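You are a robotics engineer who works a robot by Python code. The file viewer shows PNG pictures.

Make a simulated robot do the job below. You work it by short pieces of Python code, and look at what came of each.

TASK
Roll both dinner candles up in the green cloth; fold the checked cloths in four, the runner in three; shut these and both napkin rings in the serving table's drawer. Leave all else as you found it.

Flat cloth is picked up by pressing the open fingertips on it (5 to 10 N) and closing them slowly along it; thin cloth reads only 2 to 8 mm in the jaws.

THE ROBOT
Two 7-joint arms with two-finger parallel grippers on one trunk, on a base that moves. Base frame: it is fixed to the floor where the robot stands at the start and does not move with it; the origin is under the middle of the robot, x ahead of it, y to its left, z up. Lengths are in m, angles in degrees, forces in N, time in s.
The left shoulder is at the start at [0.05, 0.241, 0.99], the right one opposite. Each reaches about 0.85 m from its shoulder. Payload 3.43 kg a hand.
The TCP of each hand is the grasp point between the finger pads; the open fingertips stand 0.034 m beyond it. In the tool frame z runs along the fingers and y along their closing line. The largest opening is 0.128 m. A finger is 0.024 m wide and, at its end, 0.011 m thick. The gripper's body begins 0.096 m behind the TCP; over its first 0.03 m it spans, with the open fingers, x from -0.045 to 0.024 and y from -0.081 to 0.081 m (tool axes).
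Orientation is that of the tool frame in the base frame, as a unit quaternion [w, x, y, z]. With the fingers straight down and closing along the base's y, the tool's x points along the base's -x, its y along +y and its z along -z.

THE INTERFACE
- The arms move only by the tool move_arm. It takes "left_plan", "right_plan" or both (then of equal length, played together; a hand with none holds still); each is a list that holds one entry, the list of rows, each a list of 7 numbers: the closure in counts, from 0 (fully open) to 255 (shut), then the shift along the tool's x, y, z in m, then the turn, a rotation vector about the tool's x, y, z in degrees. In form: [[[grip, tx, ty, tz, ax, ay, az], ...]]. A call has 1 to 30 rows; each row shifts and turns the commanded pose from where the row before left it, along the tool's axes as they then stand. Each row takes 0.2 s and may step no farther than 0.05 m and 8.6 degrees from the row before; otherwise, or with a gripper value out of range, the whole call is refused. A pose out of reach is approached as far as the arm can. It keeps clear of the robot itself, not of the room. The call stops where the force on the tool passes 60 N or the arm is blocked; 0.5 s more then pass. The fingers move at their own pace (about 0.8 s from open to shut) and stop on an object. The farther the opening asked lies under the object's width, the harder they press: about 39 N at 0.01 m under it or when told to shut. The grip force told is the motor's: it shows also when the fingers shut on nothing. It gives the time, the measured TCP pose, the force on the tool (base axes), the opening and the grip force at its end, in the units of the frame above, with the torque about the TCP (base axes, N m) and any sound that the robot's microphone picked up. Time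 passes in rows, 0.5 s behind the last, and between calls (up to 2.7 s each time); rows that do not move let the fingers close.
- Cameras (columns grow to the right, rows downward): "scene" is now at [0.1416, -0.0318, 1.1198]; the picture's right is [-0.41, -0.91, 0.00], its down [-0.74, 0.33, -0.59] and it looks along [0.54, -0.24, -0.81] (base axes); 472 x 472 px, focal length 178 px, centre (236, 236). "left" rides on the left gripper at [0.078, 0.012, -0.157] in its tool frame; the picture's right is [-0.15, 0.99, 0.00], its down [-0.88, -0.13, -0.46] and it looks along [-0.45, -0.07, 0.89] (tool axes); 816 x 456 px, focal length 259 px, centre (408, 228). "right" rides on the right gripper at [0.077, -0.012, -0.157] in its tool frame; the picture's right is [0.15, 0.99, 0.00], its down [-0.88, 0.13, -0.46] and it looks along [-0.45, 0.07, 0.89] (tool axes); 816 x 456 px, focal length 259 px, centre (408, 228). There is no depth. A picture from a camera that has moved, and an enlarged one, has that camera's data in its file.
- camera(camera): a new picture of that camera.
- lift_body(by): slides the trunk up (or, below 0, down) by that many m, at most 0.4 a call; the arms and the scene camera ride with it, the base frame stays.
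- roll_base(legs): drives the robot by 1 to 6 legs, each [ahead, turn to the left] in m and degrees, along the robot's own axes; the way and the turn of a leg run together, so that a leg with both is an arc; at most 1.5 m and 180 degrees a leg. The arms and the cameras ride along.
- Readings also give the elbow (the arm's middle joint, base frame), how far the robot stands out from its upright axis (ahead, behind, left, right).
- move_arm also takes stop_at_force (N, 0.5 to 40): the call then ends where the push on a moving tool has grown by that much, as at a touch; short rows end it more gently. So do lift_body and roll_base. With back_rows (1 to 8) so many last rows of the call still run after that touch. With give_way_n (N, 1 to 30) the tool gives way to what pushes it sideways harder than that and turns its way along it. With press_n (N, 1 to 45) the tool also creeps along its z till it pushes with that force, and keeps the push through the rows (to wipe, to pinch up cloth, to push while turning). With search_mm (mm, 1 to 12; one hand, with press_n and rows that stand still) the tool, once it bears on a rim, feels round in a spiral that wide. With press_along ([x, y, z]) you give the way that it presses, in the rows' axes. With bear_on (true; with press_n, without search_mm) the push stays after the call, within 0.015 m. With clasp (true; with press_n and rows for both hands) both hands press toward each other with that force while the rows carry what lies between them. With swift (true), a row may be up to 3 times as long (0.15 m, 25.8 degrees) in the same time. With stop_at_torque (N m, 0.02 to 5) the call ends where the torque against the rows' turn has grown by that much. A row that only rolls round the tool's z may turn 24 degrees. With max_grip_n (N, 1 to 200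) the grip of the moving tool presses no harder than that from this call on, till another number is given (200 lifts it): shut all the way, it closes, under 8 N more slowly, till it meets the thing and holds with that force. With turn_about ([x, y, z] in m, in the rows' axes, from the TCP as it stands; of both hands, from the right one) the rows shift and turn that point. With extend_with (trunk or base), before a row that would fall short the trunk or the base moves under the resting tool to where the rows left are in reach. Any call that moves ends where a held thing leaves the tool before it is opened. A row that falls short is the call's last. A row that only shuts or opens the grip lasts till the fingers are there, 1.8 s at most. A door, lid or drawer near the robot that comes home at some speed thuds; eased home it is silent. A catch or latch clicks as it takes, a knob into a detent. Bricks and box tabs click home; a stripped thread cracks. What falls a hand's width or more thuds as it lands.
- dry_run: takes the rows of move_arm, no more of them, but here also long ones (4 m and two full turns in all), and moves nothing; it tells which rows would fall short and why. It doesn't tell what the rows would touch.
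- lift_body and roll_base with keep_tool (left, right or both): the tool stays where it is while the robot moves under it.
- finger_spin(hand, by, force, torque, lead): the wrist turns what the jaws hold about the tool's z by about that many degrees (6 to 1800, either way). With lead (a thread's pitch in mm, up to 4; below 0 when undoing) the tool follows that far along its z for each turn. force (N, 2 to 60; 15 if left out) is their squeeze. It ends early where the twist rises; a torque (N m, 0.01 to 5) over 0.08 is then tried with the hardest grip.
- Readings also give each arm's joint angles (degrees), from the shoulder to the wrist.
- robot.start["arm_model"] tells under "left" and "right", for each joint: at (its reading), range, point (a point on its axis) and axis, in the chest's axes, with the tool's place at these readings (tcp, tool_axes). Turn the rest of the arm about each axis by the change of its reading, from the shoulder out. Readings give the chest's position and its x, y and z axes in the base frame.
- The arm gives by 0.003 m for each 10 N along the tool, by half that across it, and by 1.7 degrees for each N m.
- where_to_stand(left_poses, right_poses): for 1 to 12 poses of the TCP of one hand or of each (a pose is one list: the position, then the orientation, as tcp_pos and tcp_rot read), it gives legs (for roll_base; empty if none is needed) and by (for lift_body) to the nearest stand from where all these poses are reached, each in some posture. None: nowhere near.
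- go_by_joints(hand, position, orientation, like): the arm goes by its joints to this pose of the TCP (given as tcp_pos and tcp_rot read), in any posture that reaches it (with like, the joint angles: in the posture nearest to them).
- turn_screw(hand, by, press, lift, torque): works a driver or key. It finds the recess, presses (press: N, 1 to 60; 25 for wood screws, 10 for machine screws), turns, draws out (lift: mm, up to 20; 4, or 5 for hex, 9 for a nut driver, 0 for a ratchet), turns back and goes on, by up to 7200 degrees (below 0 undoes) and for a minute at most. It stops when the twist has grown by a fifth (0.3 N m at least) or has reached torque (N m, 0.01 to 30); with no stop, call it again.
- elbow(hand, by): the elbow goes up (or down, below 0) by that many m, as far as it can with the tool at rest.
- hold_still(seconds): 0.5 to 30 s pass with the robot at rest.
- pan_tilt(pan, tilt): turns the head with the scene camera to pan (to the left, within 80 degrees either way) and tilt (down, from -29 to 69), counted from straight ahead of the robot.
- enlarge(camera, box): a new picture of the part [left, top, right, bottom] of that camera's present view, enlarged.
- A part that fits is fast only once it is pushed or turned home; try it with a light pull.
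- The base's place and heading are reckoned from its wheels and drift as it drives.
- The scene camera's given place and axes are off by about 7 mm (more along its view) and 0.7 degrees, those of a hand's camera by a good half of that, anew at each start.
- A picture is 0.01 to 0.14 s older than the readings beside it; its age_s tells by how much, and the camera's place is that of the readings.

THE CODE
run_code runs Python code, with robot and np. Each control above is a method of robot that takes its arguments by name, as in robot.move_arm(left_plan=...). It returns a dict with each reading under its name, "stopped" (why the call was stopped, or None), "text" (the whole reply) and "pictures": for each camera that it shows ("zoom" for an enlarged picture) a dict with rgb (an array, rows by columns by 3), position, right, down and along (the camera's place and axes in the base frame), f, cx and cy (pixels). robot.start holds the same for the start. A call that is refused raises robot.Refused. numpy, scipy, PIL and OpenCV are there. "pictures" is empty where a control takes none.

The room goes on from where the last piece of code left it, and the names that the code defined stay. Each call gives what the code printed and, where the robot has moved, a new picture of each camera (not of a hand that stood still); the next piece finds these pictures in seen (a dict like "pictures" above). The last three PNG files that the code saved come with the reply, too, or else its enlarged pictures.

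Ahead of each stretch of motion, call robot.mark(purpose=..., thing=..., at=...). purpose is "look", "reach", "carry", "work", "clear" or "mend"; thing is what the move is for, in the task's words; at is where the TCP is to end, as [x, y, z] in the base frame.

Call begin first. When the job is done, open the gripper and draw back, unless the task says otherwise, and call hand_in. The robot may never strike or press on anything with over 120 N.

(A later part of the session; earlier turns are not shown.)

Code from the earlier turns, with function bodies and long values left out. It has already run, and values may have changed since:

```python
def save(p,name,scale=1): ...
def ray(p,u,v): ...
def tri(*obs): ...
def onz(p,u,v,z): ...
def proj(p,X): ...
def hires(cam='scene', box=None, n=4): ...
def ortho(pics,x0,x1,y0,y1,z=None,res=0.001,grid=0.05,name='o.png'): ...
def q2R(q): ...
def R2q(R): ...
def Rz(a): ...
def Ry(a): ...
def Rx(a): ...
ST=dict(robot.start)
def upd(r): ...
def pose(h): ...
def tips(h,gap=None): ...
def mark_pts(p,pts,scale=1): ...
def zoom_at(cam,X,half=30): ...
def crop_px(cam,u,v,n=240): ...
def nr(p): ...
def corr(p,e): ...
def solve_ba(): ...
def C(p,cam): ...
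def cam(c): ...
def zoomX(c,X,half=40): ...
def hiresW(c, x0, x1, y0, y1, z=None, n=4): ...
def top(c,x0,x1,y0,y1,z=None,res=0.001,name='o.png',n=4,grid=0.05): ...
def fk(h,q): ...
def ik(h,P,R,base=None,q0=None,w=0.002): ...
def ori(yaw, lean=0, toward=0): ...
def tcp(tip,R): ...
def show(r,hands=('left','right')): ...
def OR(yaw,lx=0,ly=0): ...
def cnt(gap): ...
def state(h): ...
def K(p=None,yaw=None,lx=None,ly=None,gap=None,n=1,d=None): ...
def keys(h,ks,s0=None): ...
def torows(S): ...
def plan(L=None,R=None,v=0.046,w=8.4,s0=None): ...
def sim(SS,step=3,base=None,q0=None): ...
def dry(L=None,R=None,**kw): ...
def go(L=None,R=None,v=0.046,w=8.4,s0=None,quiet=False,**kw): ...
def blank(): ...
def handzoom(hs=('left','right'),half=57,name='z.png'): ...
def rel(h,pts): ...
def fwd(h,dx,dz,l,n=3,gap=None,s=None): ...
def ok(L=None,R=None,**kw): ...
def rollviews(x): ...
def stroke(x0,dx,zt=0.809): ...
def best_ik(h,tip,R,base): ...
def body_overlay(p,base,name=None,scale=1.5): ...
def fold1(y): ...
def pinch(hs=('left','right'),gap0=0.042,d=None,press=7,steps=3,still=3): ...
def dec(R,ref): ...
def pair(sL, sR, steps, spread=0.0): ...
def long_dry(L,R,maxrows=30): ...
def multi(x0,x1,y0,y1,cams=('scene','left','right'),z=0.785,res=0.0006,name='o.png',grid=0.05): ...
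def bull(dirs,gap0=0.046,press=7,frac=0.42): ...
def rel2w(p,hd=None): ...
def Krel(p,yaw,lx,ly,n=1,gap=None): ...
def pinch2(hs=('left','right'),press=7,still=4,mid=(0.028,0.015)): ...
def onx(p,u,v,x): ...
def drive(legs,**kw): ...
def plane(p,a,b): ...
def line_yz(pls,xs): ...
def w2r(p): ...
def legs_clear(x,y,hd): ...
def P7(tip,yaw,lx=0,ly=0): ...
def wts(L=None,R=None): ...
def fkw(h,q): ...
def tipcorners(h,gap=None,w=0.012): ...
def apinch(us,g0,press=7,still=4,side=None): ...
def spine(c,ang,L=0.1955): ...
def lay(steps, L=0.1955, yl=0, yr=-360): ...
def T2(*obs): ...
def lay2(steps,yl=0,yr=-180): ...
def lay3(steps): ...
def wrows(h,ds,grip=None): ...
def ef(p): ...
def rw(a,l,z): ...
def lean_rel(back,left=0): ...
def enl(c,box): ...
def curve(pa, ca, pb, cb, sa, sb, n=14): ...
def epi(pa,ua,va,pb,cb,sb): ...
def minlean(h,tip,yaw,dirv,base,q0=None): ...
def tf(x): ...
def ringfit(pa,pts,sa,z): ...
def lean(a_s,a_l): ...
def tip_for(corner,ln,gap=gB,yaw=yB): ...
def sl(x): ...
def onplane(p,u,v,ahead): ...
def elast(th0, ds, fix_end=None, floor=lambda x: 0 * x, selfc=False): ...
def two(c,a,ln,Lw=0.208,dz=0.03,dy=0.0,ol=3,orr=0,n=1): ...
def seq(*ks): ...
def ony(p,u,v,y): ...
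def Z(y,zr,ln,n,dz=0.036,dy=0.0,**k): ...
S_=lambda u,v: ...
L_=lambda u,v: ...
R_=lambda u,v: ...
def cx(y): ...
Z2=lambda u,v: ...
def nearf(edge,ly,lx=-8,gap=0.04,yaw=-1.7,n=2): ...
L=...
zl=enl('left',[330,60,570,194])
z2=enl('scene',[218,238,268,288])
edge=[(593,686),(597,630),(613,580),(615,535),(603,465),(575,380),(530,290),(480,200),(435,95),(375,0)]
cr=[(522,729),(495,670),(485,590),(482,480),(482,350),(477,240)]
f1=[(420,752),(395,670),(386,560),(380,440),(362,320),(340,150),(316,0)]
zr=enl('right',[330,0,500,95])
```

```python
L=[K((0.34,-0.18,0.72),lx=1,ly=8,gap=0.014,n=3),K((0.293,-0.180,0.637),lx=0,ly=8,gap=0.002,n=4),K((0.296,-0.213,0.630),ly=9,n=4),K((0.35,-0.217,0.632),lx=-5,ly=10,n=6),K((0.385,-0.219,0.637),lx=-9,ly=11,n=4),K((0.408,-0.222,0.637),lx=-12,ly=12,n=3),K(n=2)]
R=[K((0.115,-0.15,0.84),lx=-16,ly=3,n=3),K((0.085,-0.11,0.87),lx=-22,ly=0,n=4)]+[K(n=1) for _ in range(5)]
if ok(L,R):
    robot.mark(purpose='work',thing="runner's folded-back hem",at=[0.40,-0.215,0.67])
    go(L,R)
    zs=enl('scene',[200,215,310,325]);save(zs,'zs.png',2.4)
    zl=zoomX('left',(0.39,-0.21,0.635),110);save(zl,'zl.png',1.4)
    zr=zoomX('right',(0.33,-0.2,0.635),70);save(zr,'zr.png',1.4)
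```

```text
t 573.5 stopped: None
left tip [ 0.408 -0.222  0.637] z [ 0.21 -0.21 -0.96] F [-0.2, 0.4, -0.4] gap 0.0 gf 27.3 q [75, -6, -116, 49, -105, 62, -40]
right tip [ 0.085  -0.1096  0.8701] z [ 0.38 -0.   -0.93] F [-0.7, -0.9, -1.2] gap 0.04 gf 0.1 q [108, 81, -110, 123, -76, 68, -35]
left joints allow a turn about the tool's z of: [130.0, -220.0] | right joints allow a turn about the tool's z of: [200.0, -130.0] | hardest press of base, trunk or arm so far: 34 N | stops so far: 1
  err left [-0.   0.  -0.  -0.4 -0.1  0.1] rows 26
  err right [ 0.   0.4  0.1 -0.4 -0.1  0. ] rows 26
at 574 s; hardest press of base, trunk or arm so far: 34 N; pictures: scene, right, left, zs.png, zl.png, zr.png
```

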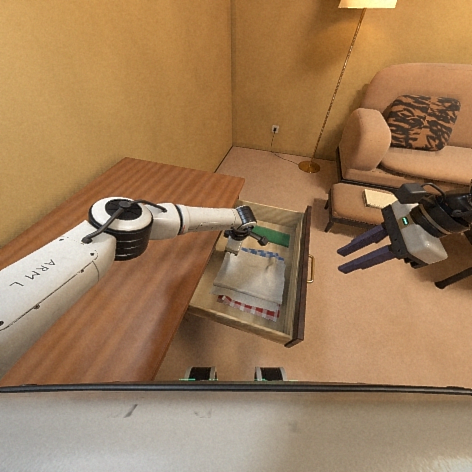

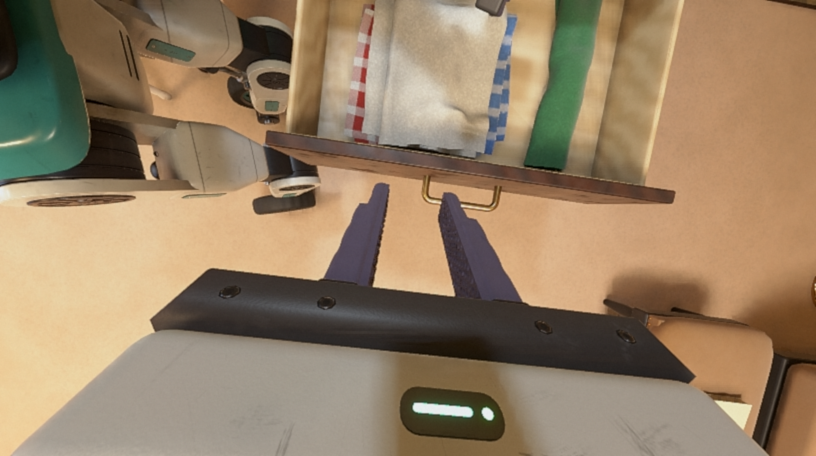

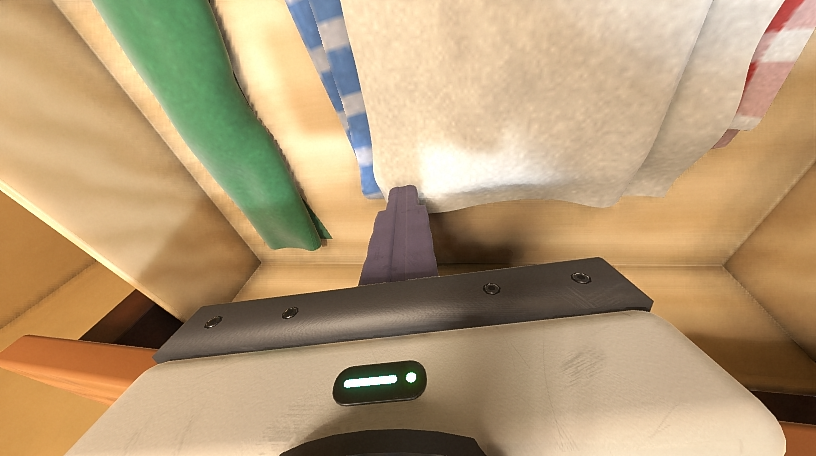

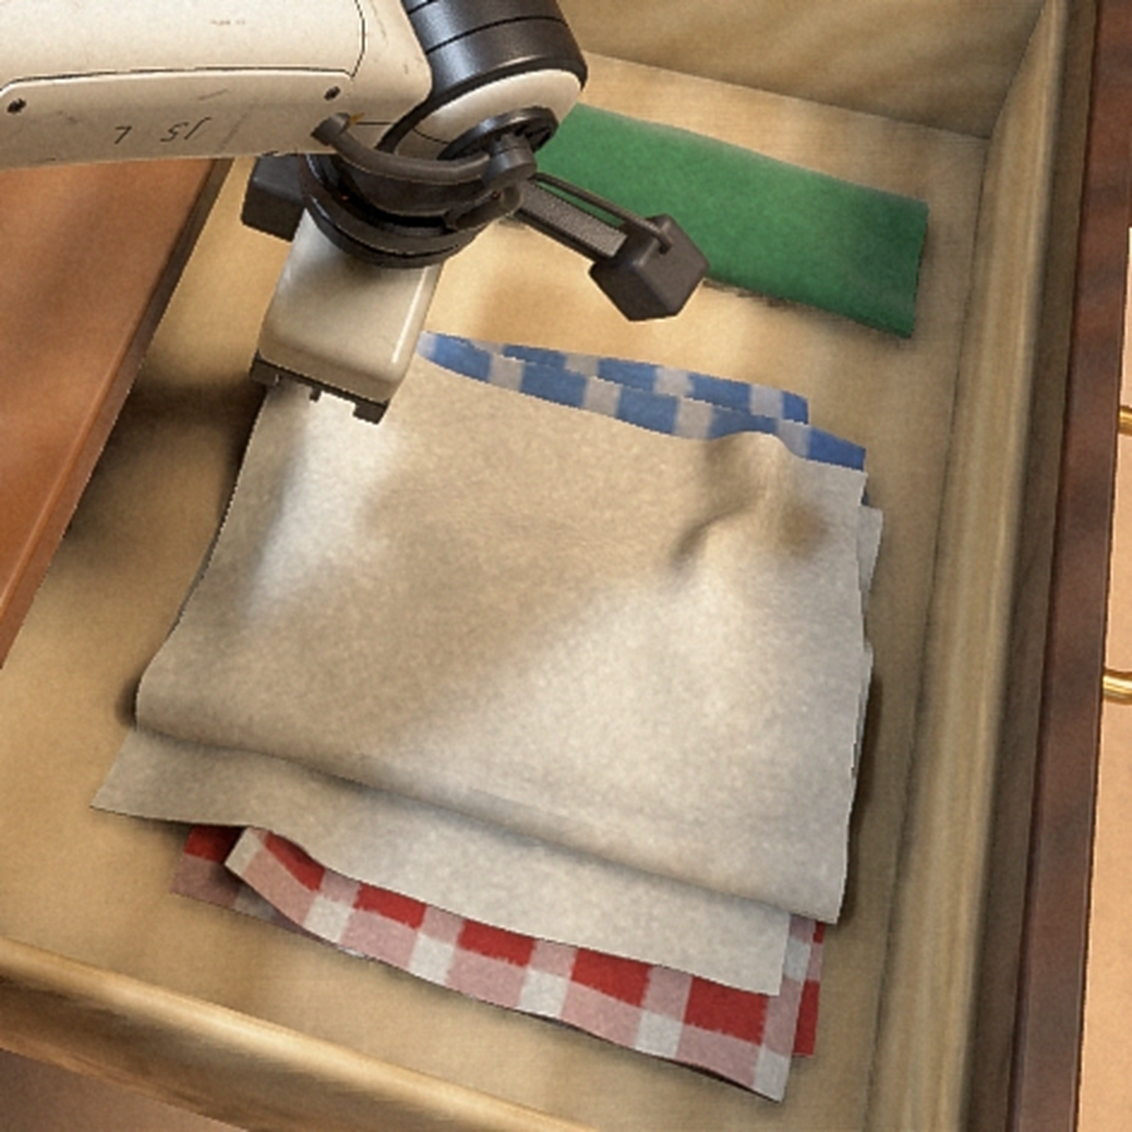

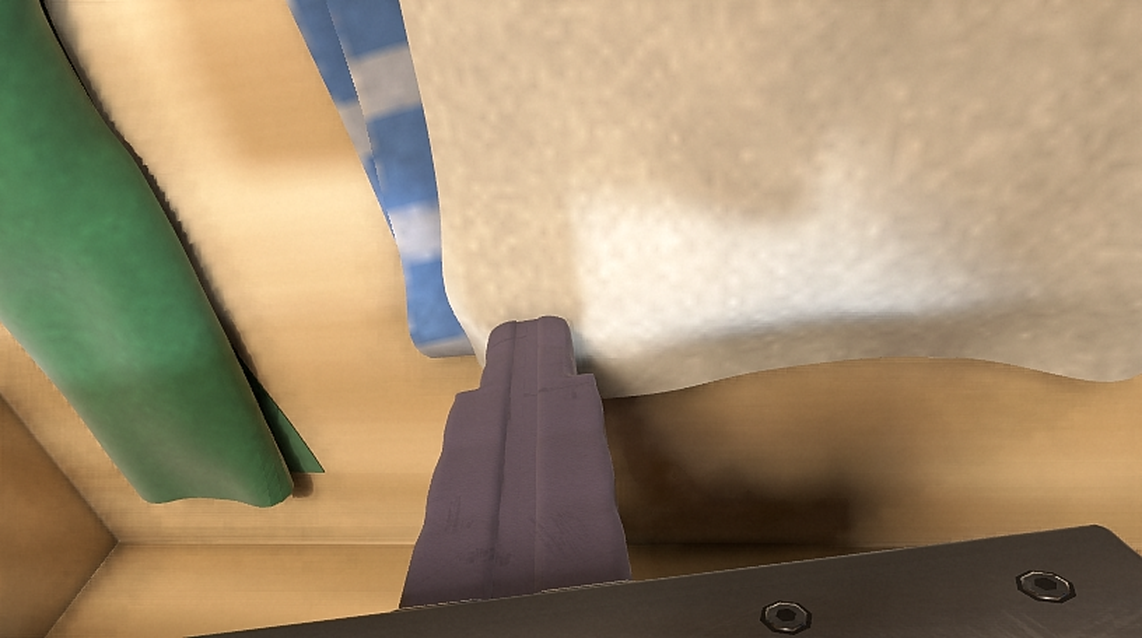

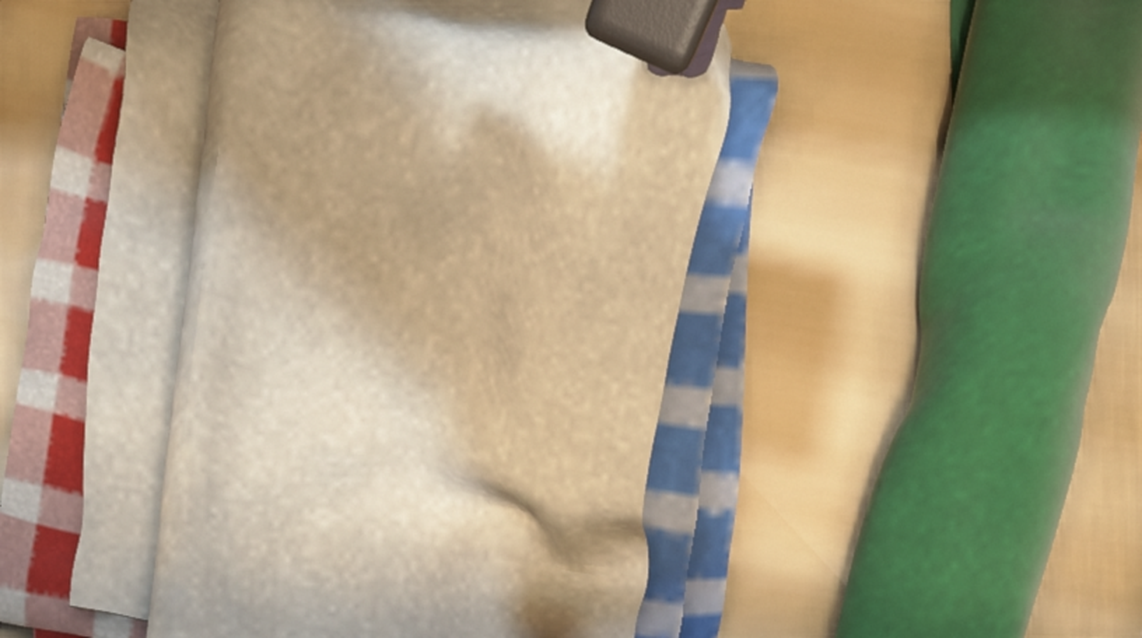

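```python
L=[K(d=np.array([-0.003,0.001,0.022]),n=2),K((0.36,-0.14,0.70),lx=-5,ly=5,gap=0.02,n=4),K((0.312,-0.066,0.665),lx=0,ly=0,gap=0.028,n=4)]
if ok(L):
    robot.mark(purpose='reach',thing="runner's second fold",at=[0.312,-0.066,0.70])
    go(L)
    zs=enl('scene',[200,215,310,325]);save(zs,'zs.png',2.4)
    zl=cam('left');save(zl,'zl.png',1.8)
    multi(0.12,0.48,-0.32,0.08,cams=('left','right'),z=0.625,res=0.0005)
```

```text
t 576.0 stopped: None
left tip [ 0.3104 -0.0663  0.6651] z [-0. -0. -1.] F [1.5, -0.4, -0.7] gap 0.0281 gf 0.0 q [78, 3, -111, 84, -100, 67, -22]
left joints allow a turn about the tool's z of: [150.0, -200.0] | hardest press of base, trunk or arm so far: 34 N | stops so far: 1
  err left [-1.6 -0.3  0.1  0.4  0.   0.1] rows 10
at 576 s; hardest press of base, trunk or arm so far: 34 N; pictures: scene, left, zs.png, zl.png, o.png
```

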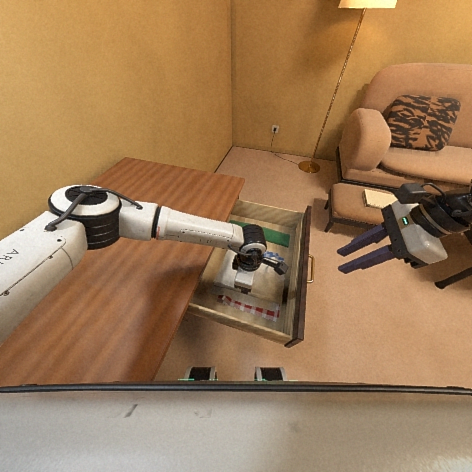

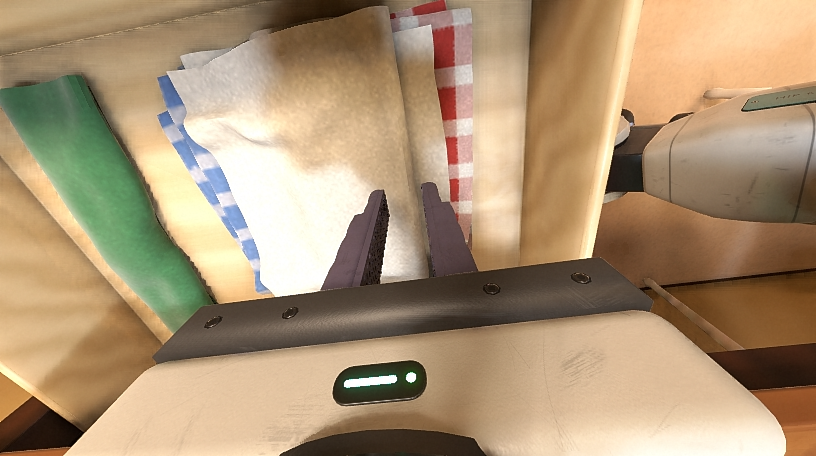

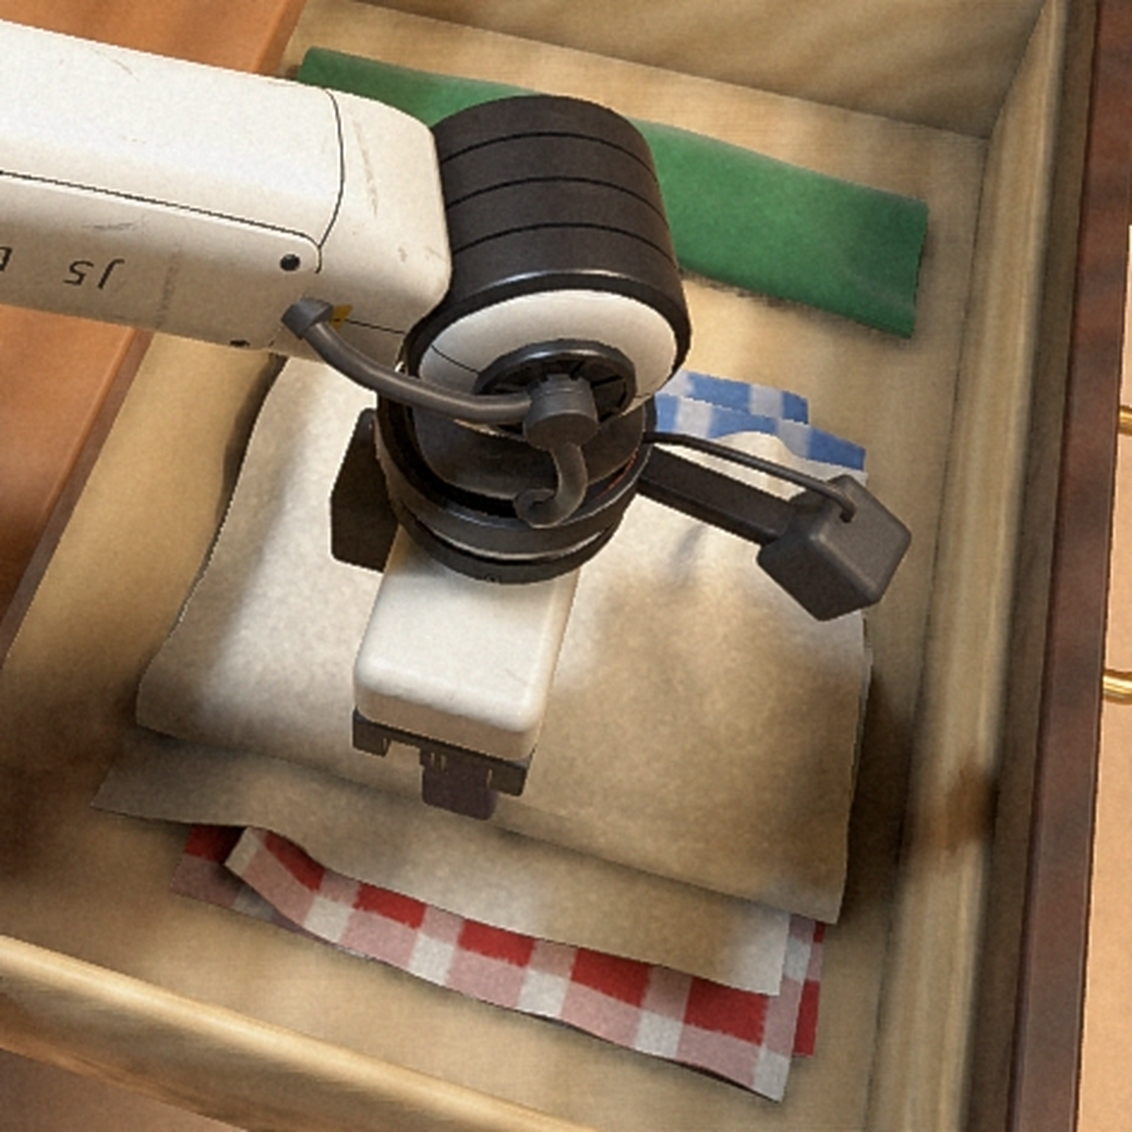

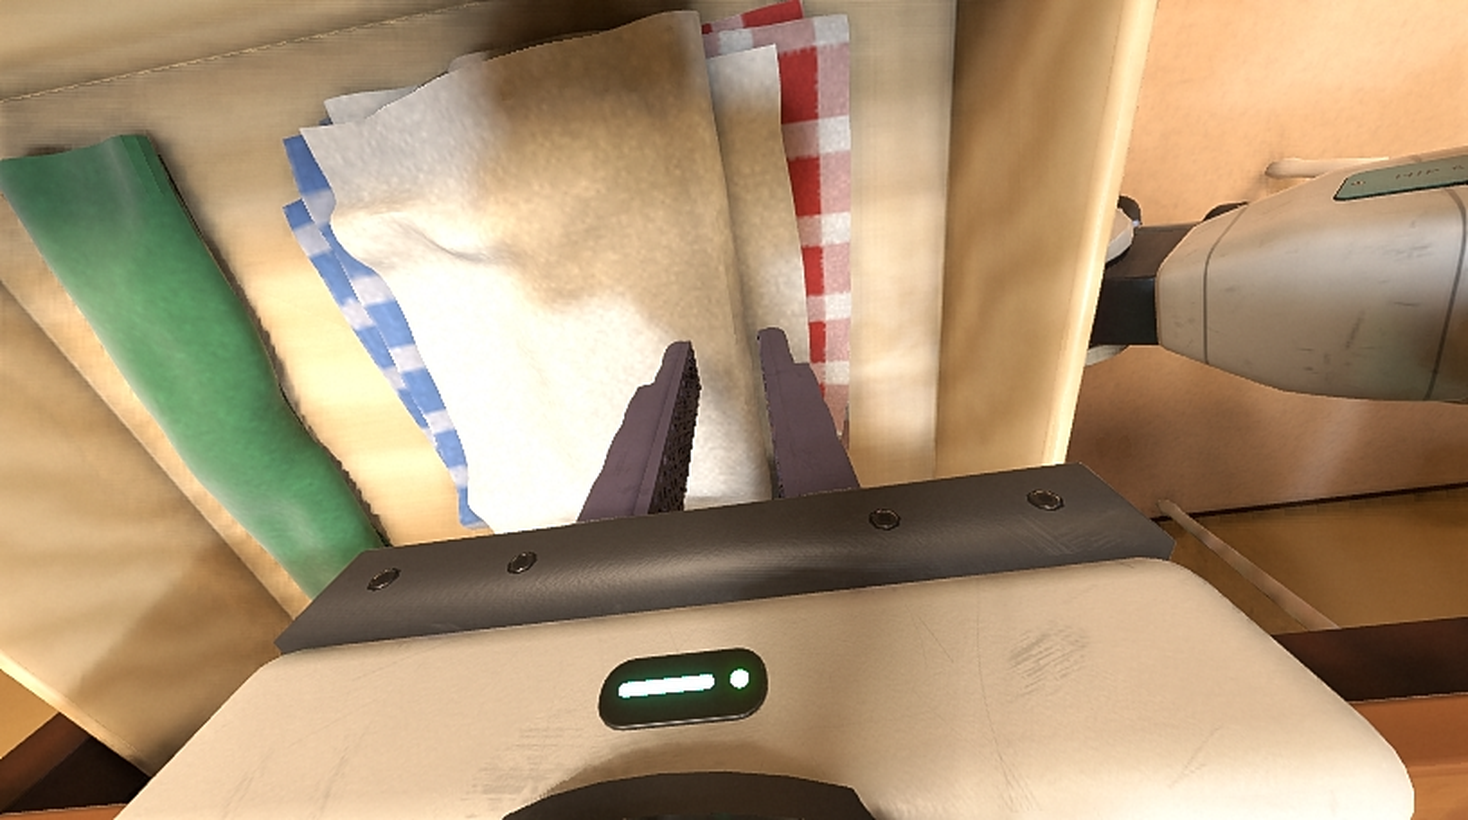

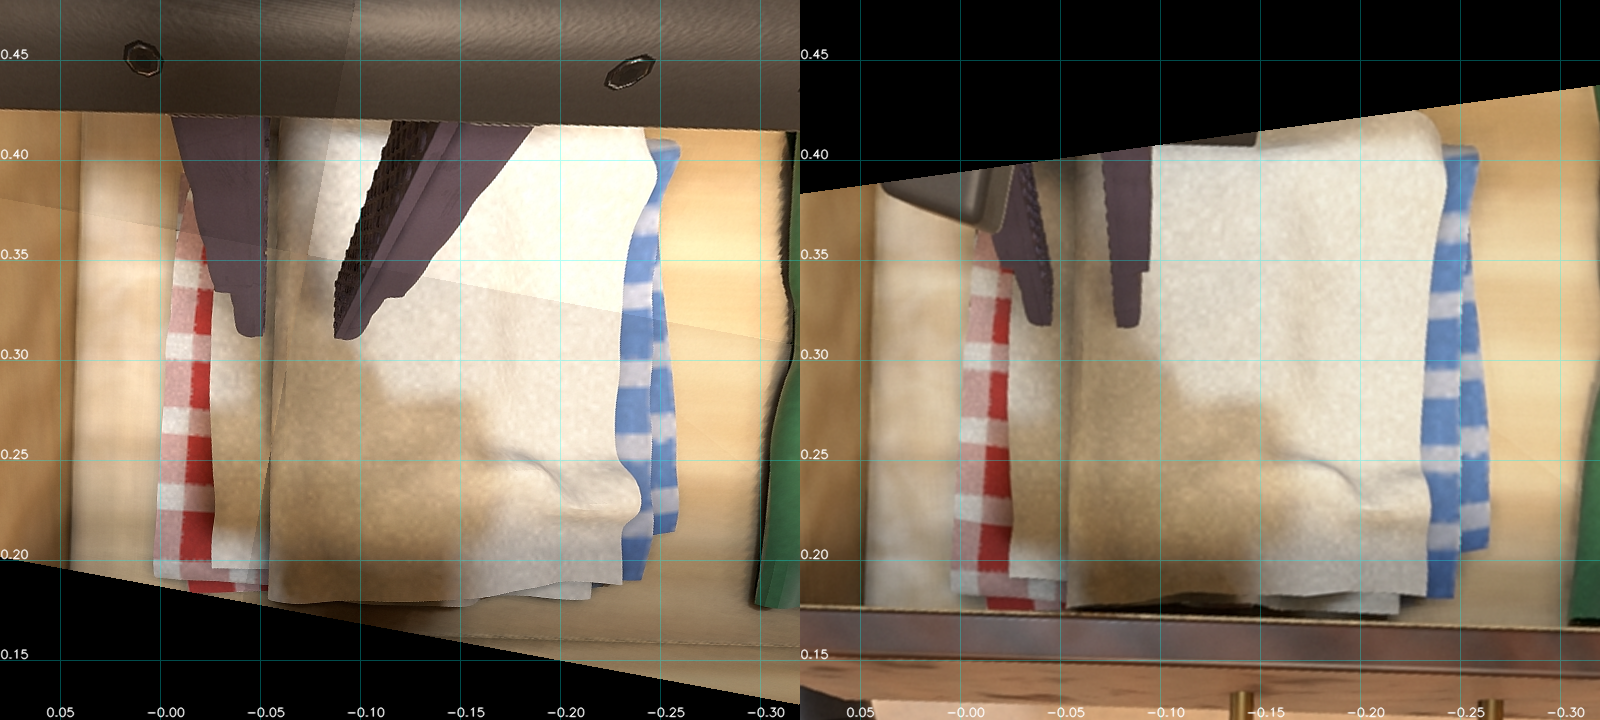

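```python
L=[K((0.314,-0.0655,0.630),n=3),K((0.314,-0.0655,0.6215),n=3),K(n=2)]
go(L)
print(ST.get('left_mean force'))
X=(0.31,-0.06,0.622)
zl=zoomX('left',X,70);save(zl,'zl.png',1.4);zr=zoomX('right',X,45);save(zr,'zr.png',1.4)
```

```text
t 577.6 stopped: None
left tip [ 0.3145 -0.0656  0.6212] z [-0. -0. -1.] F [0.1, 0.2, -0.1] gap 0.0281 gf 0.0 q [73, 2, -114, 78, -103, 64, -24]
left joints allow a turn about the tool's z of: [150.0, -230.0] | hardest press of base, trunk or arm so far: 34 N | stops so far: 1
  err left [ 0.5 -0.1 -0.3  0.   0.   0. ] rows 8
[0.04, 0.14, -0.09]
at 578 s; hardest press of base, trunk or arm so far: 34 N; pictures: scene, left, zl.png, zr.png
```

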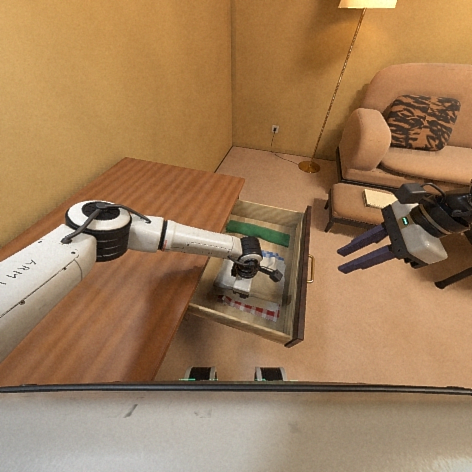

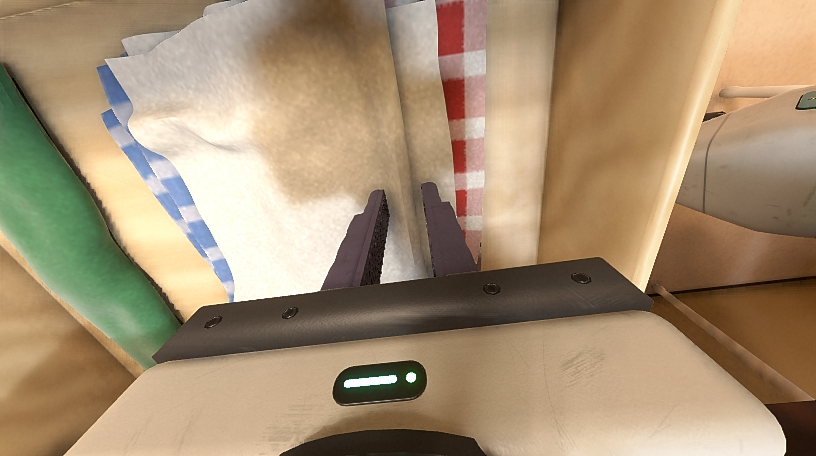

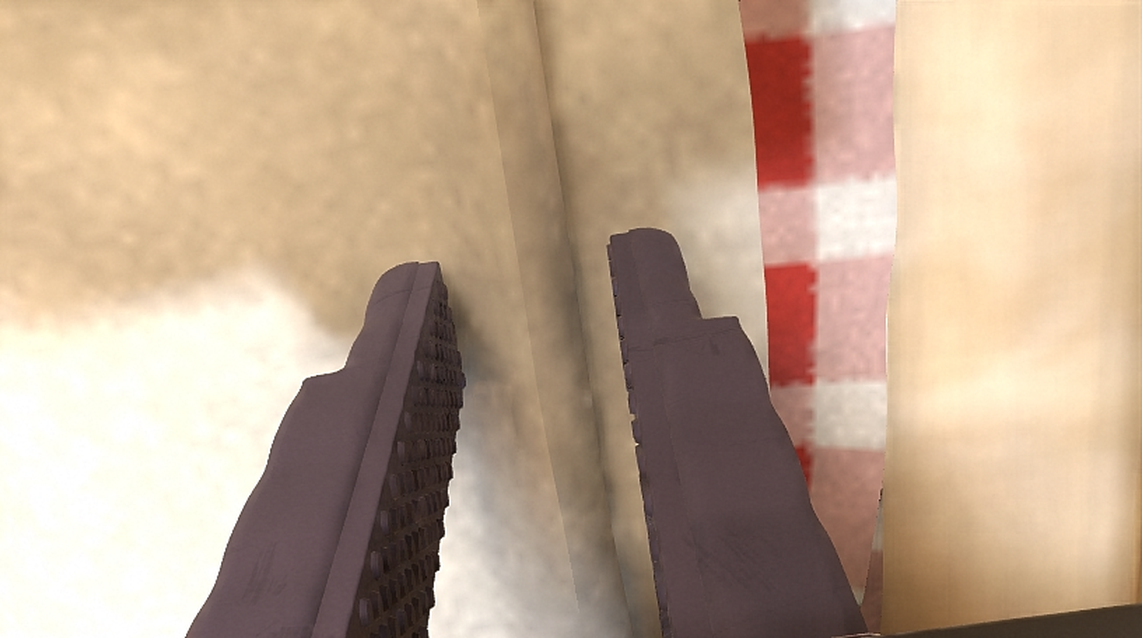

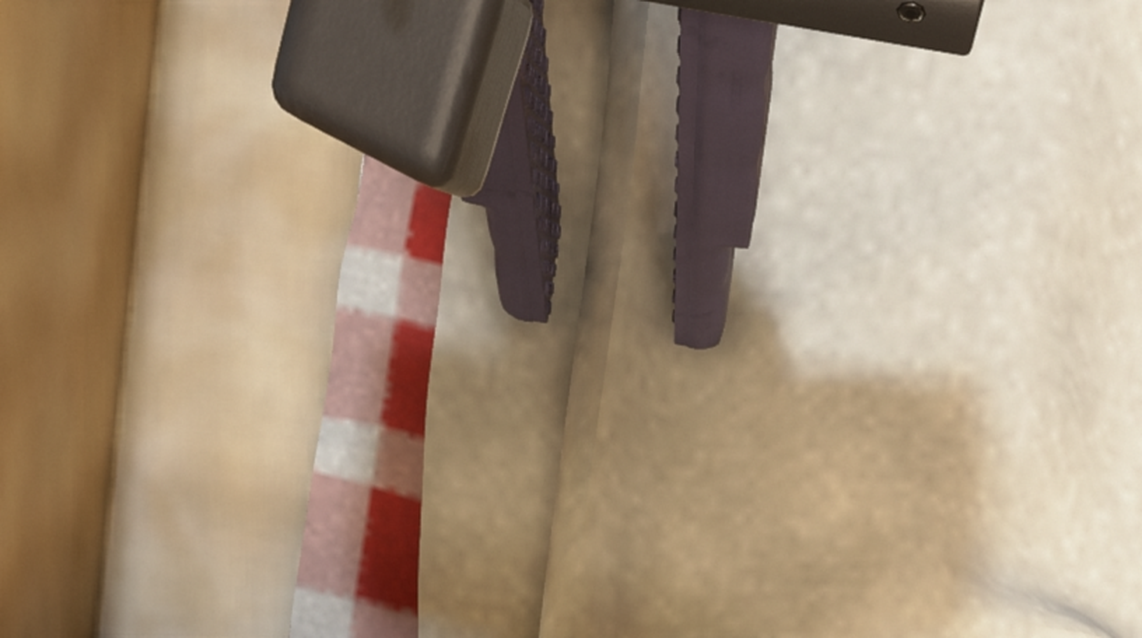

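```python
go([K(d=np.array([0,0,-0.003]),n=2),K(n=2)])
print(ST.get('left_mean force'))
zl=zoomX('left',X,70);save(zl,'zl.png',1.4);zr=zoomX('right',X,45);save(zr,'zr.png',1.4)
```

```text
t 578.5 stopped: None
left tip [ 0.3145 -0.066   0.6187] z [-0. -0. -1.] F [0.1, 0.6, 1.3] gap 0.0281 gf 0.2 q [73, 2, -114, 78, -103, 63, -24]
left joints allow a turn about the tool's z of: [150.0, -230.0] | hardest press of base, trunk or arm so far: 34 N | stops so far: 1
  err left [-0.  -0.5  0.5 -0.   0.   0.1] rows 4
[0.25, 0.46, 1.12]
at 579 s; hardest press of base, trunk or arm so far: 34 N; pictures: scene, zl.png, zr.png
```

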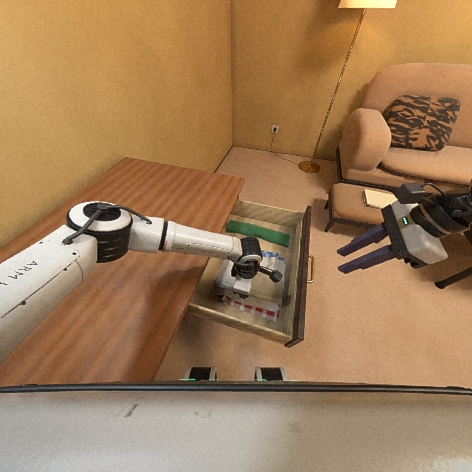

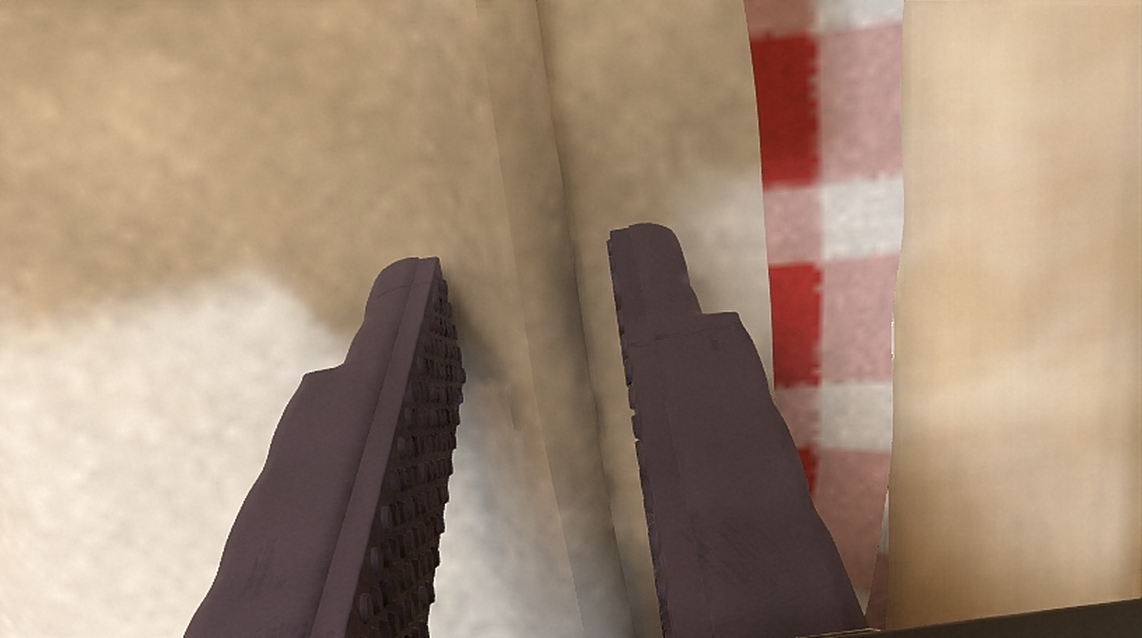

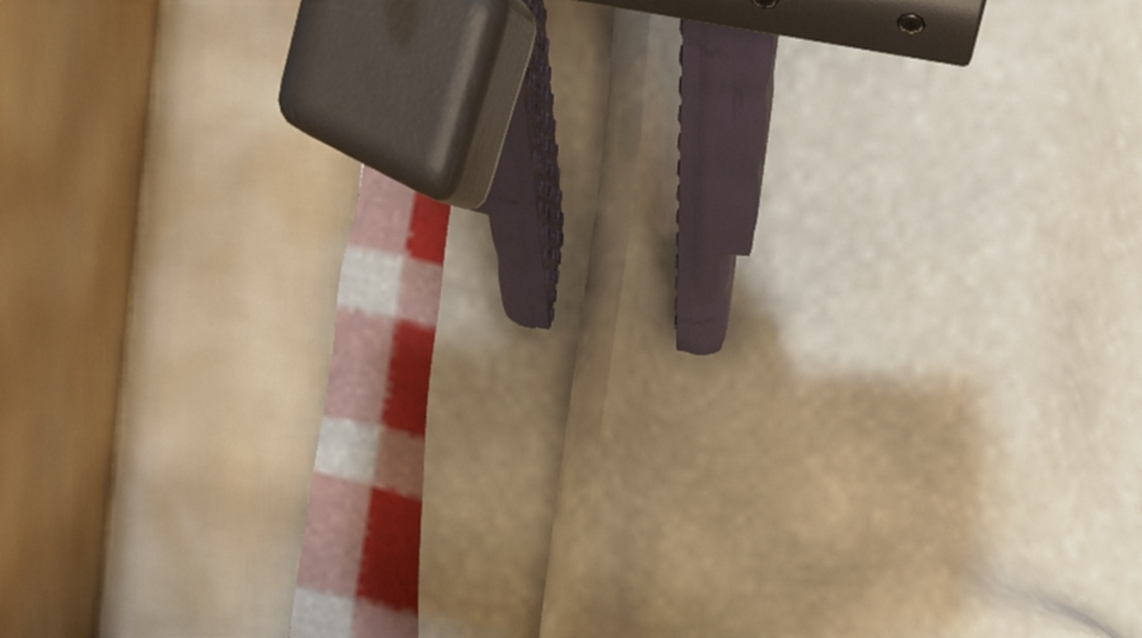

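```python
u=np.array([-0.03,-1,0.])
L=[K(d=0.0025*u+[0,0,-0.0003],gap=0.023,n=2),K(d=0.0027*u,gap=0.018,n=2),K(d=0.0025*u,gap=0.0135,n=2),K(n=2)]
go(L)
print(ST.get('left_mean force'))
zl=zoomX('left',X,70);save(zl,'zl.png',1.4);zr=zoomX('right',X,45);save(zr,'zr.png',1.4)
```

```text
t 581.1 stopped: None
left tip [ 0.3144 -0.073   0.6182] z [-0.  0. -1.] F [1.0, 1.4, 0.8] gap 0.0141 gf 0.0 q [73, 1, -113, 76, -102, 64, -26]
left joints allow a turn about the tool's z of: [140.0, -230.0] | hardest press of base, trunk or arm so far: 34 N | stops so far: 1
  err left [ 0.2  0.8 -0.2 -0.   0.1 -0.5] rows 8
[1.19, 0.94, 0.66]
at 581 s; hardest press of base, trunk or arm so far: 34 N; pictures: scene, left, zl.png, zr.png
```

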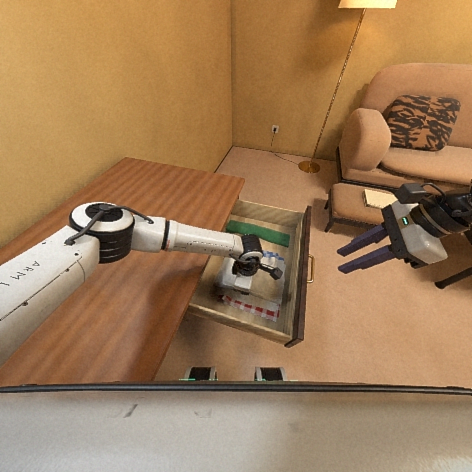

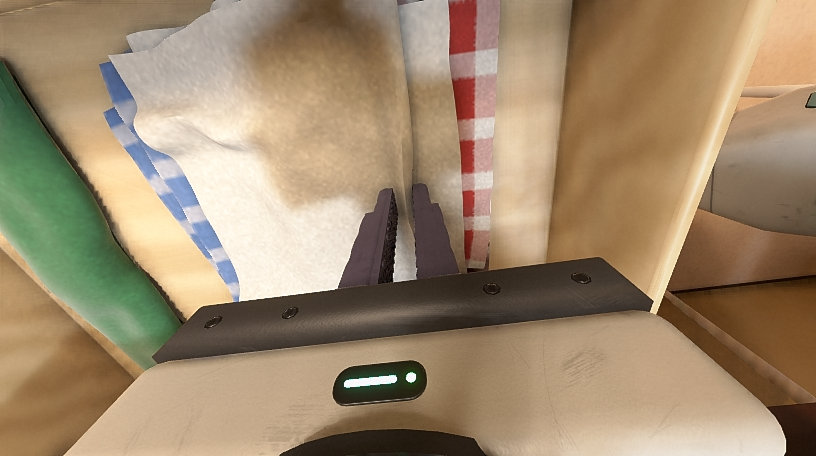

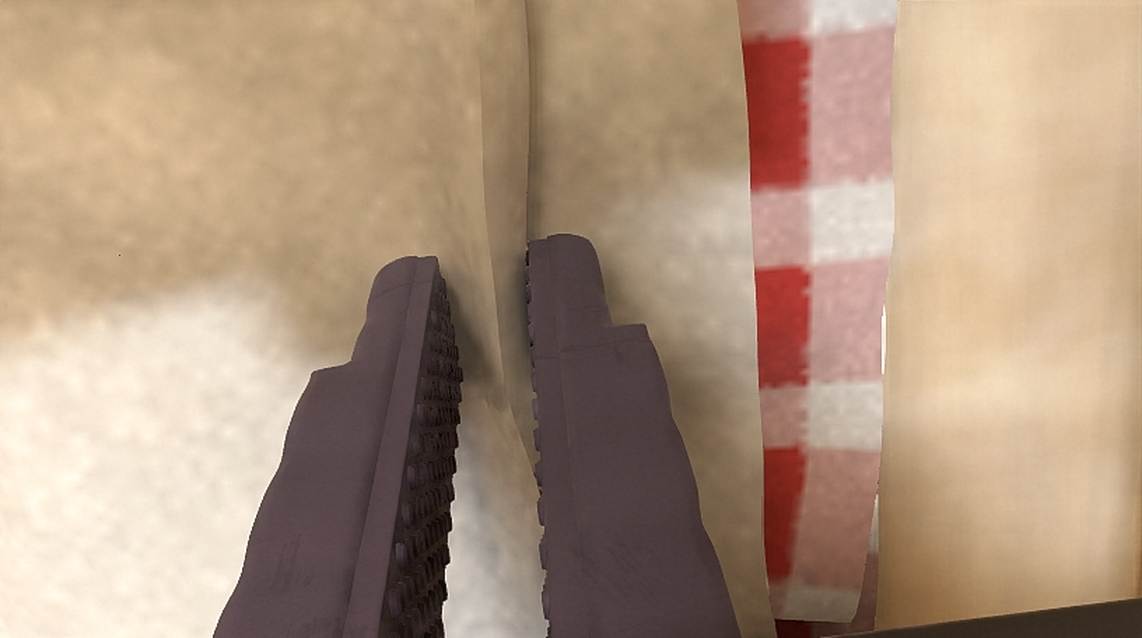

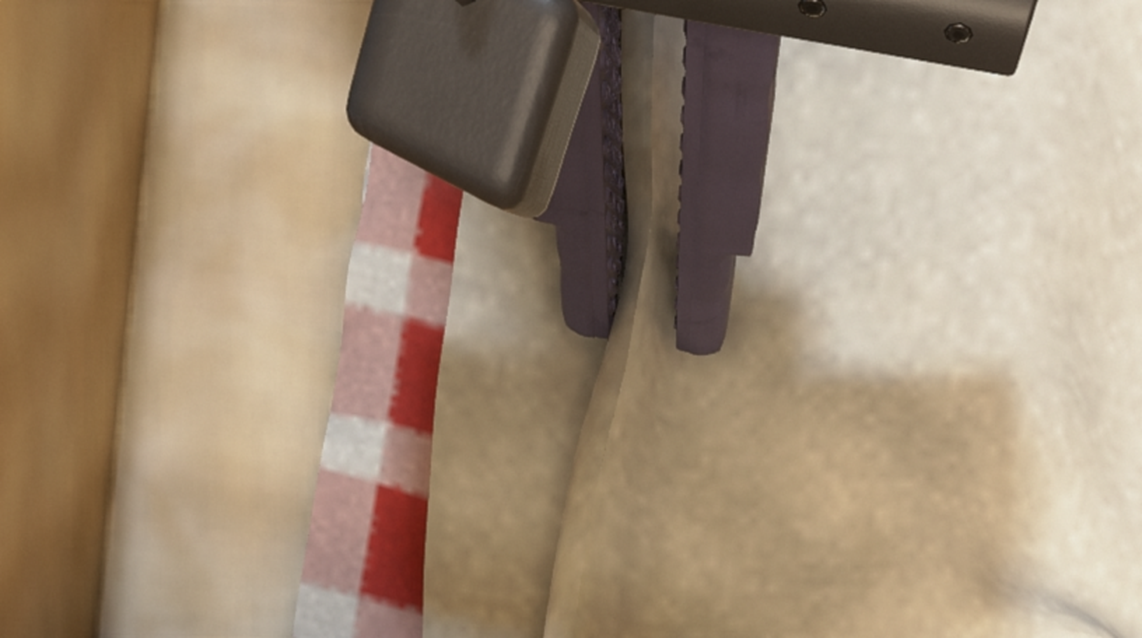

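```python
go([K(d=0.001*u+[0,0,0.0012],n=1),K(gap=0.0,n=1),K(n=2)],max_grip_n=10)
g=ST['left_finger_gap']
if g>0.001:
    robot.mark(purpose='work',thing="runner's second fold",at=[0.315,-0.045,0.66])
    go([K(d=np.array([0,0.004,0.008]),n=2)])
zl=zoomX('left',X,100);save(zl,'zl.png',1.4);zr=zoomX('right',X,60);save(zr,'zr.png',1.4)
```

```text
t 582.1 stopped: None
left tip [ 0.3141 -0.0745  0.6193] z [-0.  0. -1.] F [0.8, 1.1, -0.4] gap 0.0022 gf 16.7 q [73, 1, -113, 75, -102, 64, -26]
left joints allow a turn about the tool's z of: [140.0, -230.0] | hardest press of base, trunk or arm so far: 34 N | stops so far: 1
  err left [-0.3 -0.5 -0.1  0.   0.   0. ] rows 4
t 582.8 stopped: None
left tip [ 0.3144 -0.0708  0.6275] z [-0.  0. -1.] F [0.7, -0.2, -1.5] gap 0.0022 gf 16.4 q [74, 1, -114, 77, -102, 64, -25]
left joints allow a turn about the tool's z of: [140.0, -230.0] | hardest press of base, trunk or arm so far: 34 N | stops so far: 1
  err left [ 0.3 -0.3  0.2  0.   0.   0. ] rows 2
at 583 s; hardest press of base, trunk or arm so far: 34 N; pictures: scene, left, zl.png, zr.png
```

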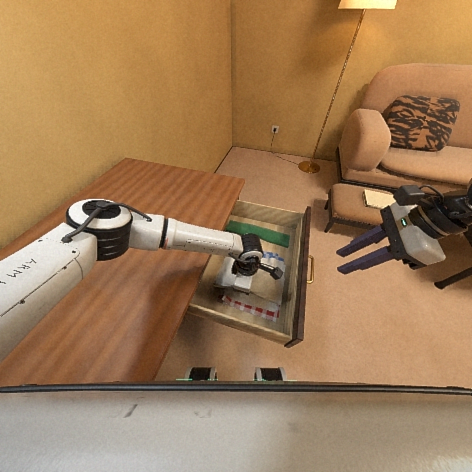

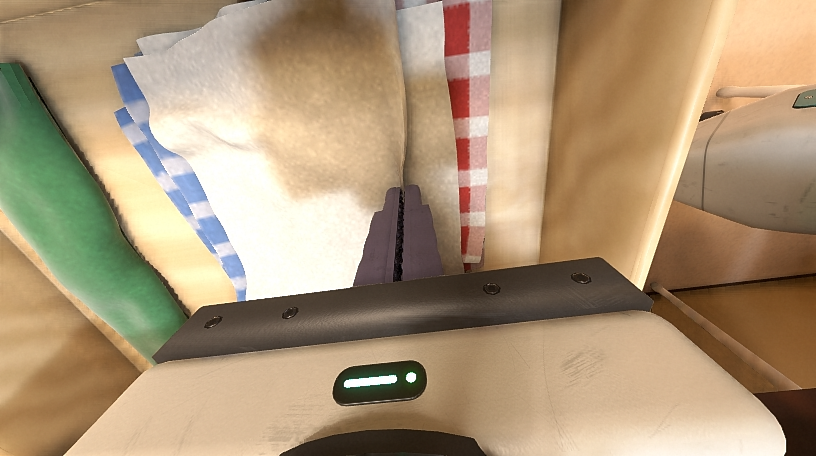

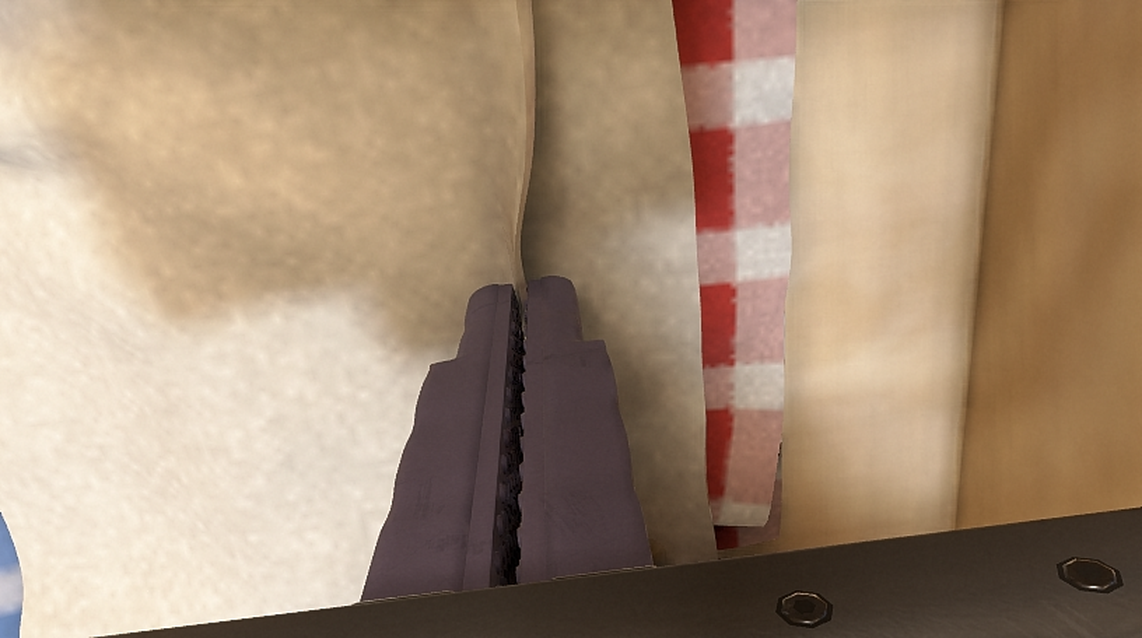

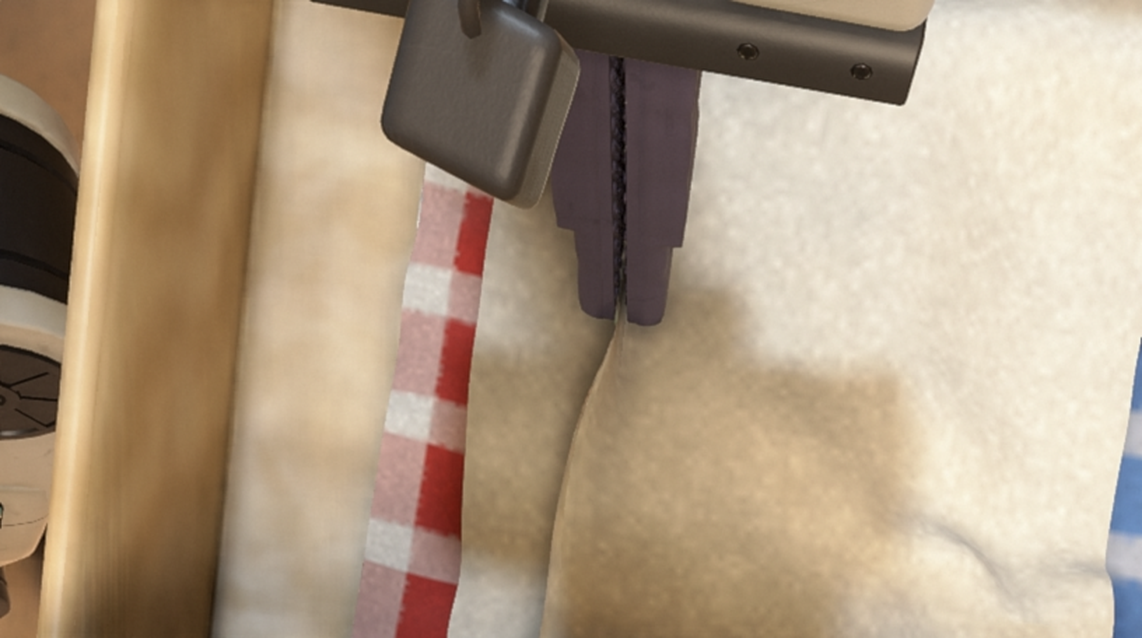

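```python
go([K((0.3175,-0.049,0.6265),n=5)])
zs=enl('scene',[200,215,310,325]);save(zs,'zs.png',2.4)
multi(0.12,0.48,-0.32,0.08,cams=('left','right'),z=0.623,res=0.0005)
```

```text
t 584.3 stopped: None
left tip [ 0.3174 -0.049   0.6266] z [-0.  0. -1.] F [0.8, -1.4, -0.7] gap 0.0022 gf 16.8 q [74, 3, -115, 83, -104, 63, -20]
left joints allow a turn about the tool's z of: [150.0, -220.0] | hardest press of base, trunk or arm so far: 34 N | stops so far: 1
  err left [-0.1 -0.   0.1  0.   0.   0.1] rows 5
at 584 s; hardest press of base, trunk or arm so far: 34 N; pictures: scene, left, zs.png, o.png
```

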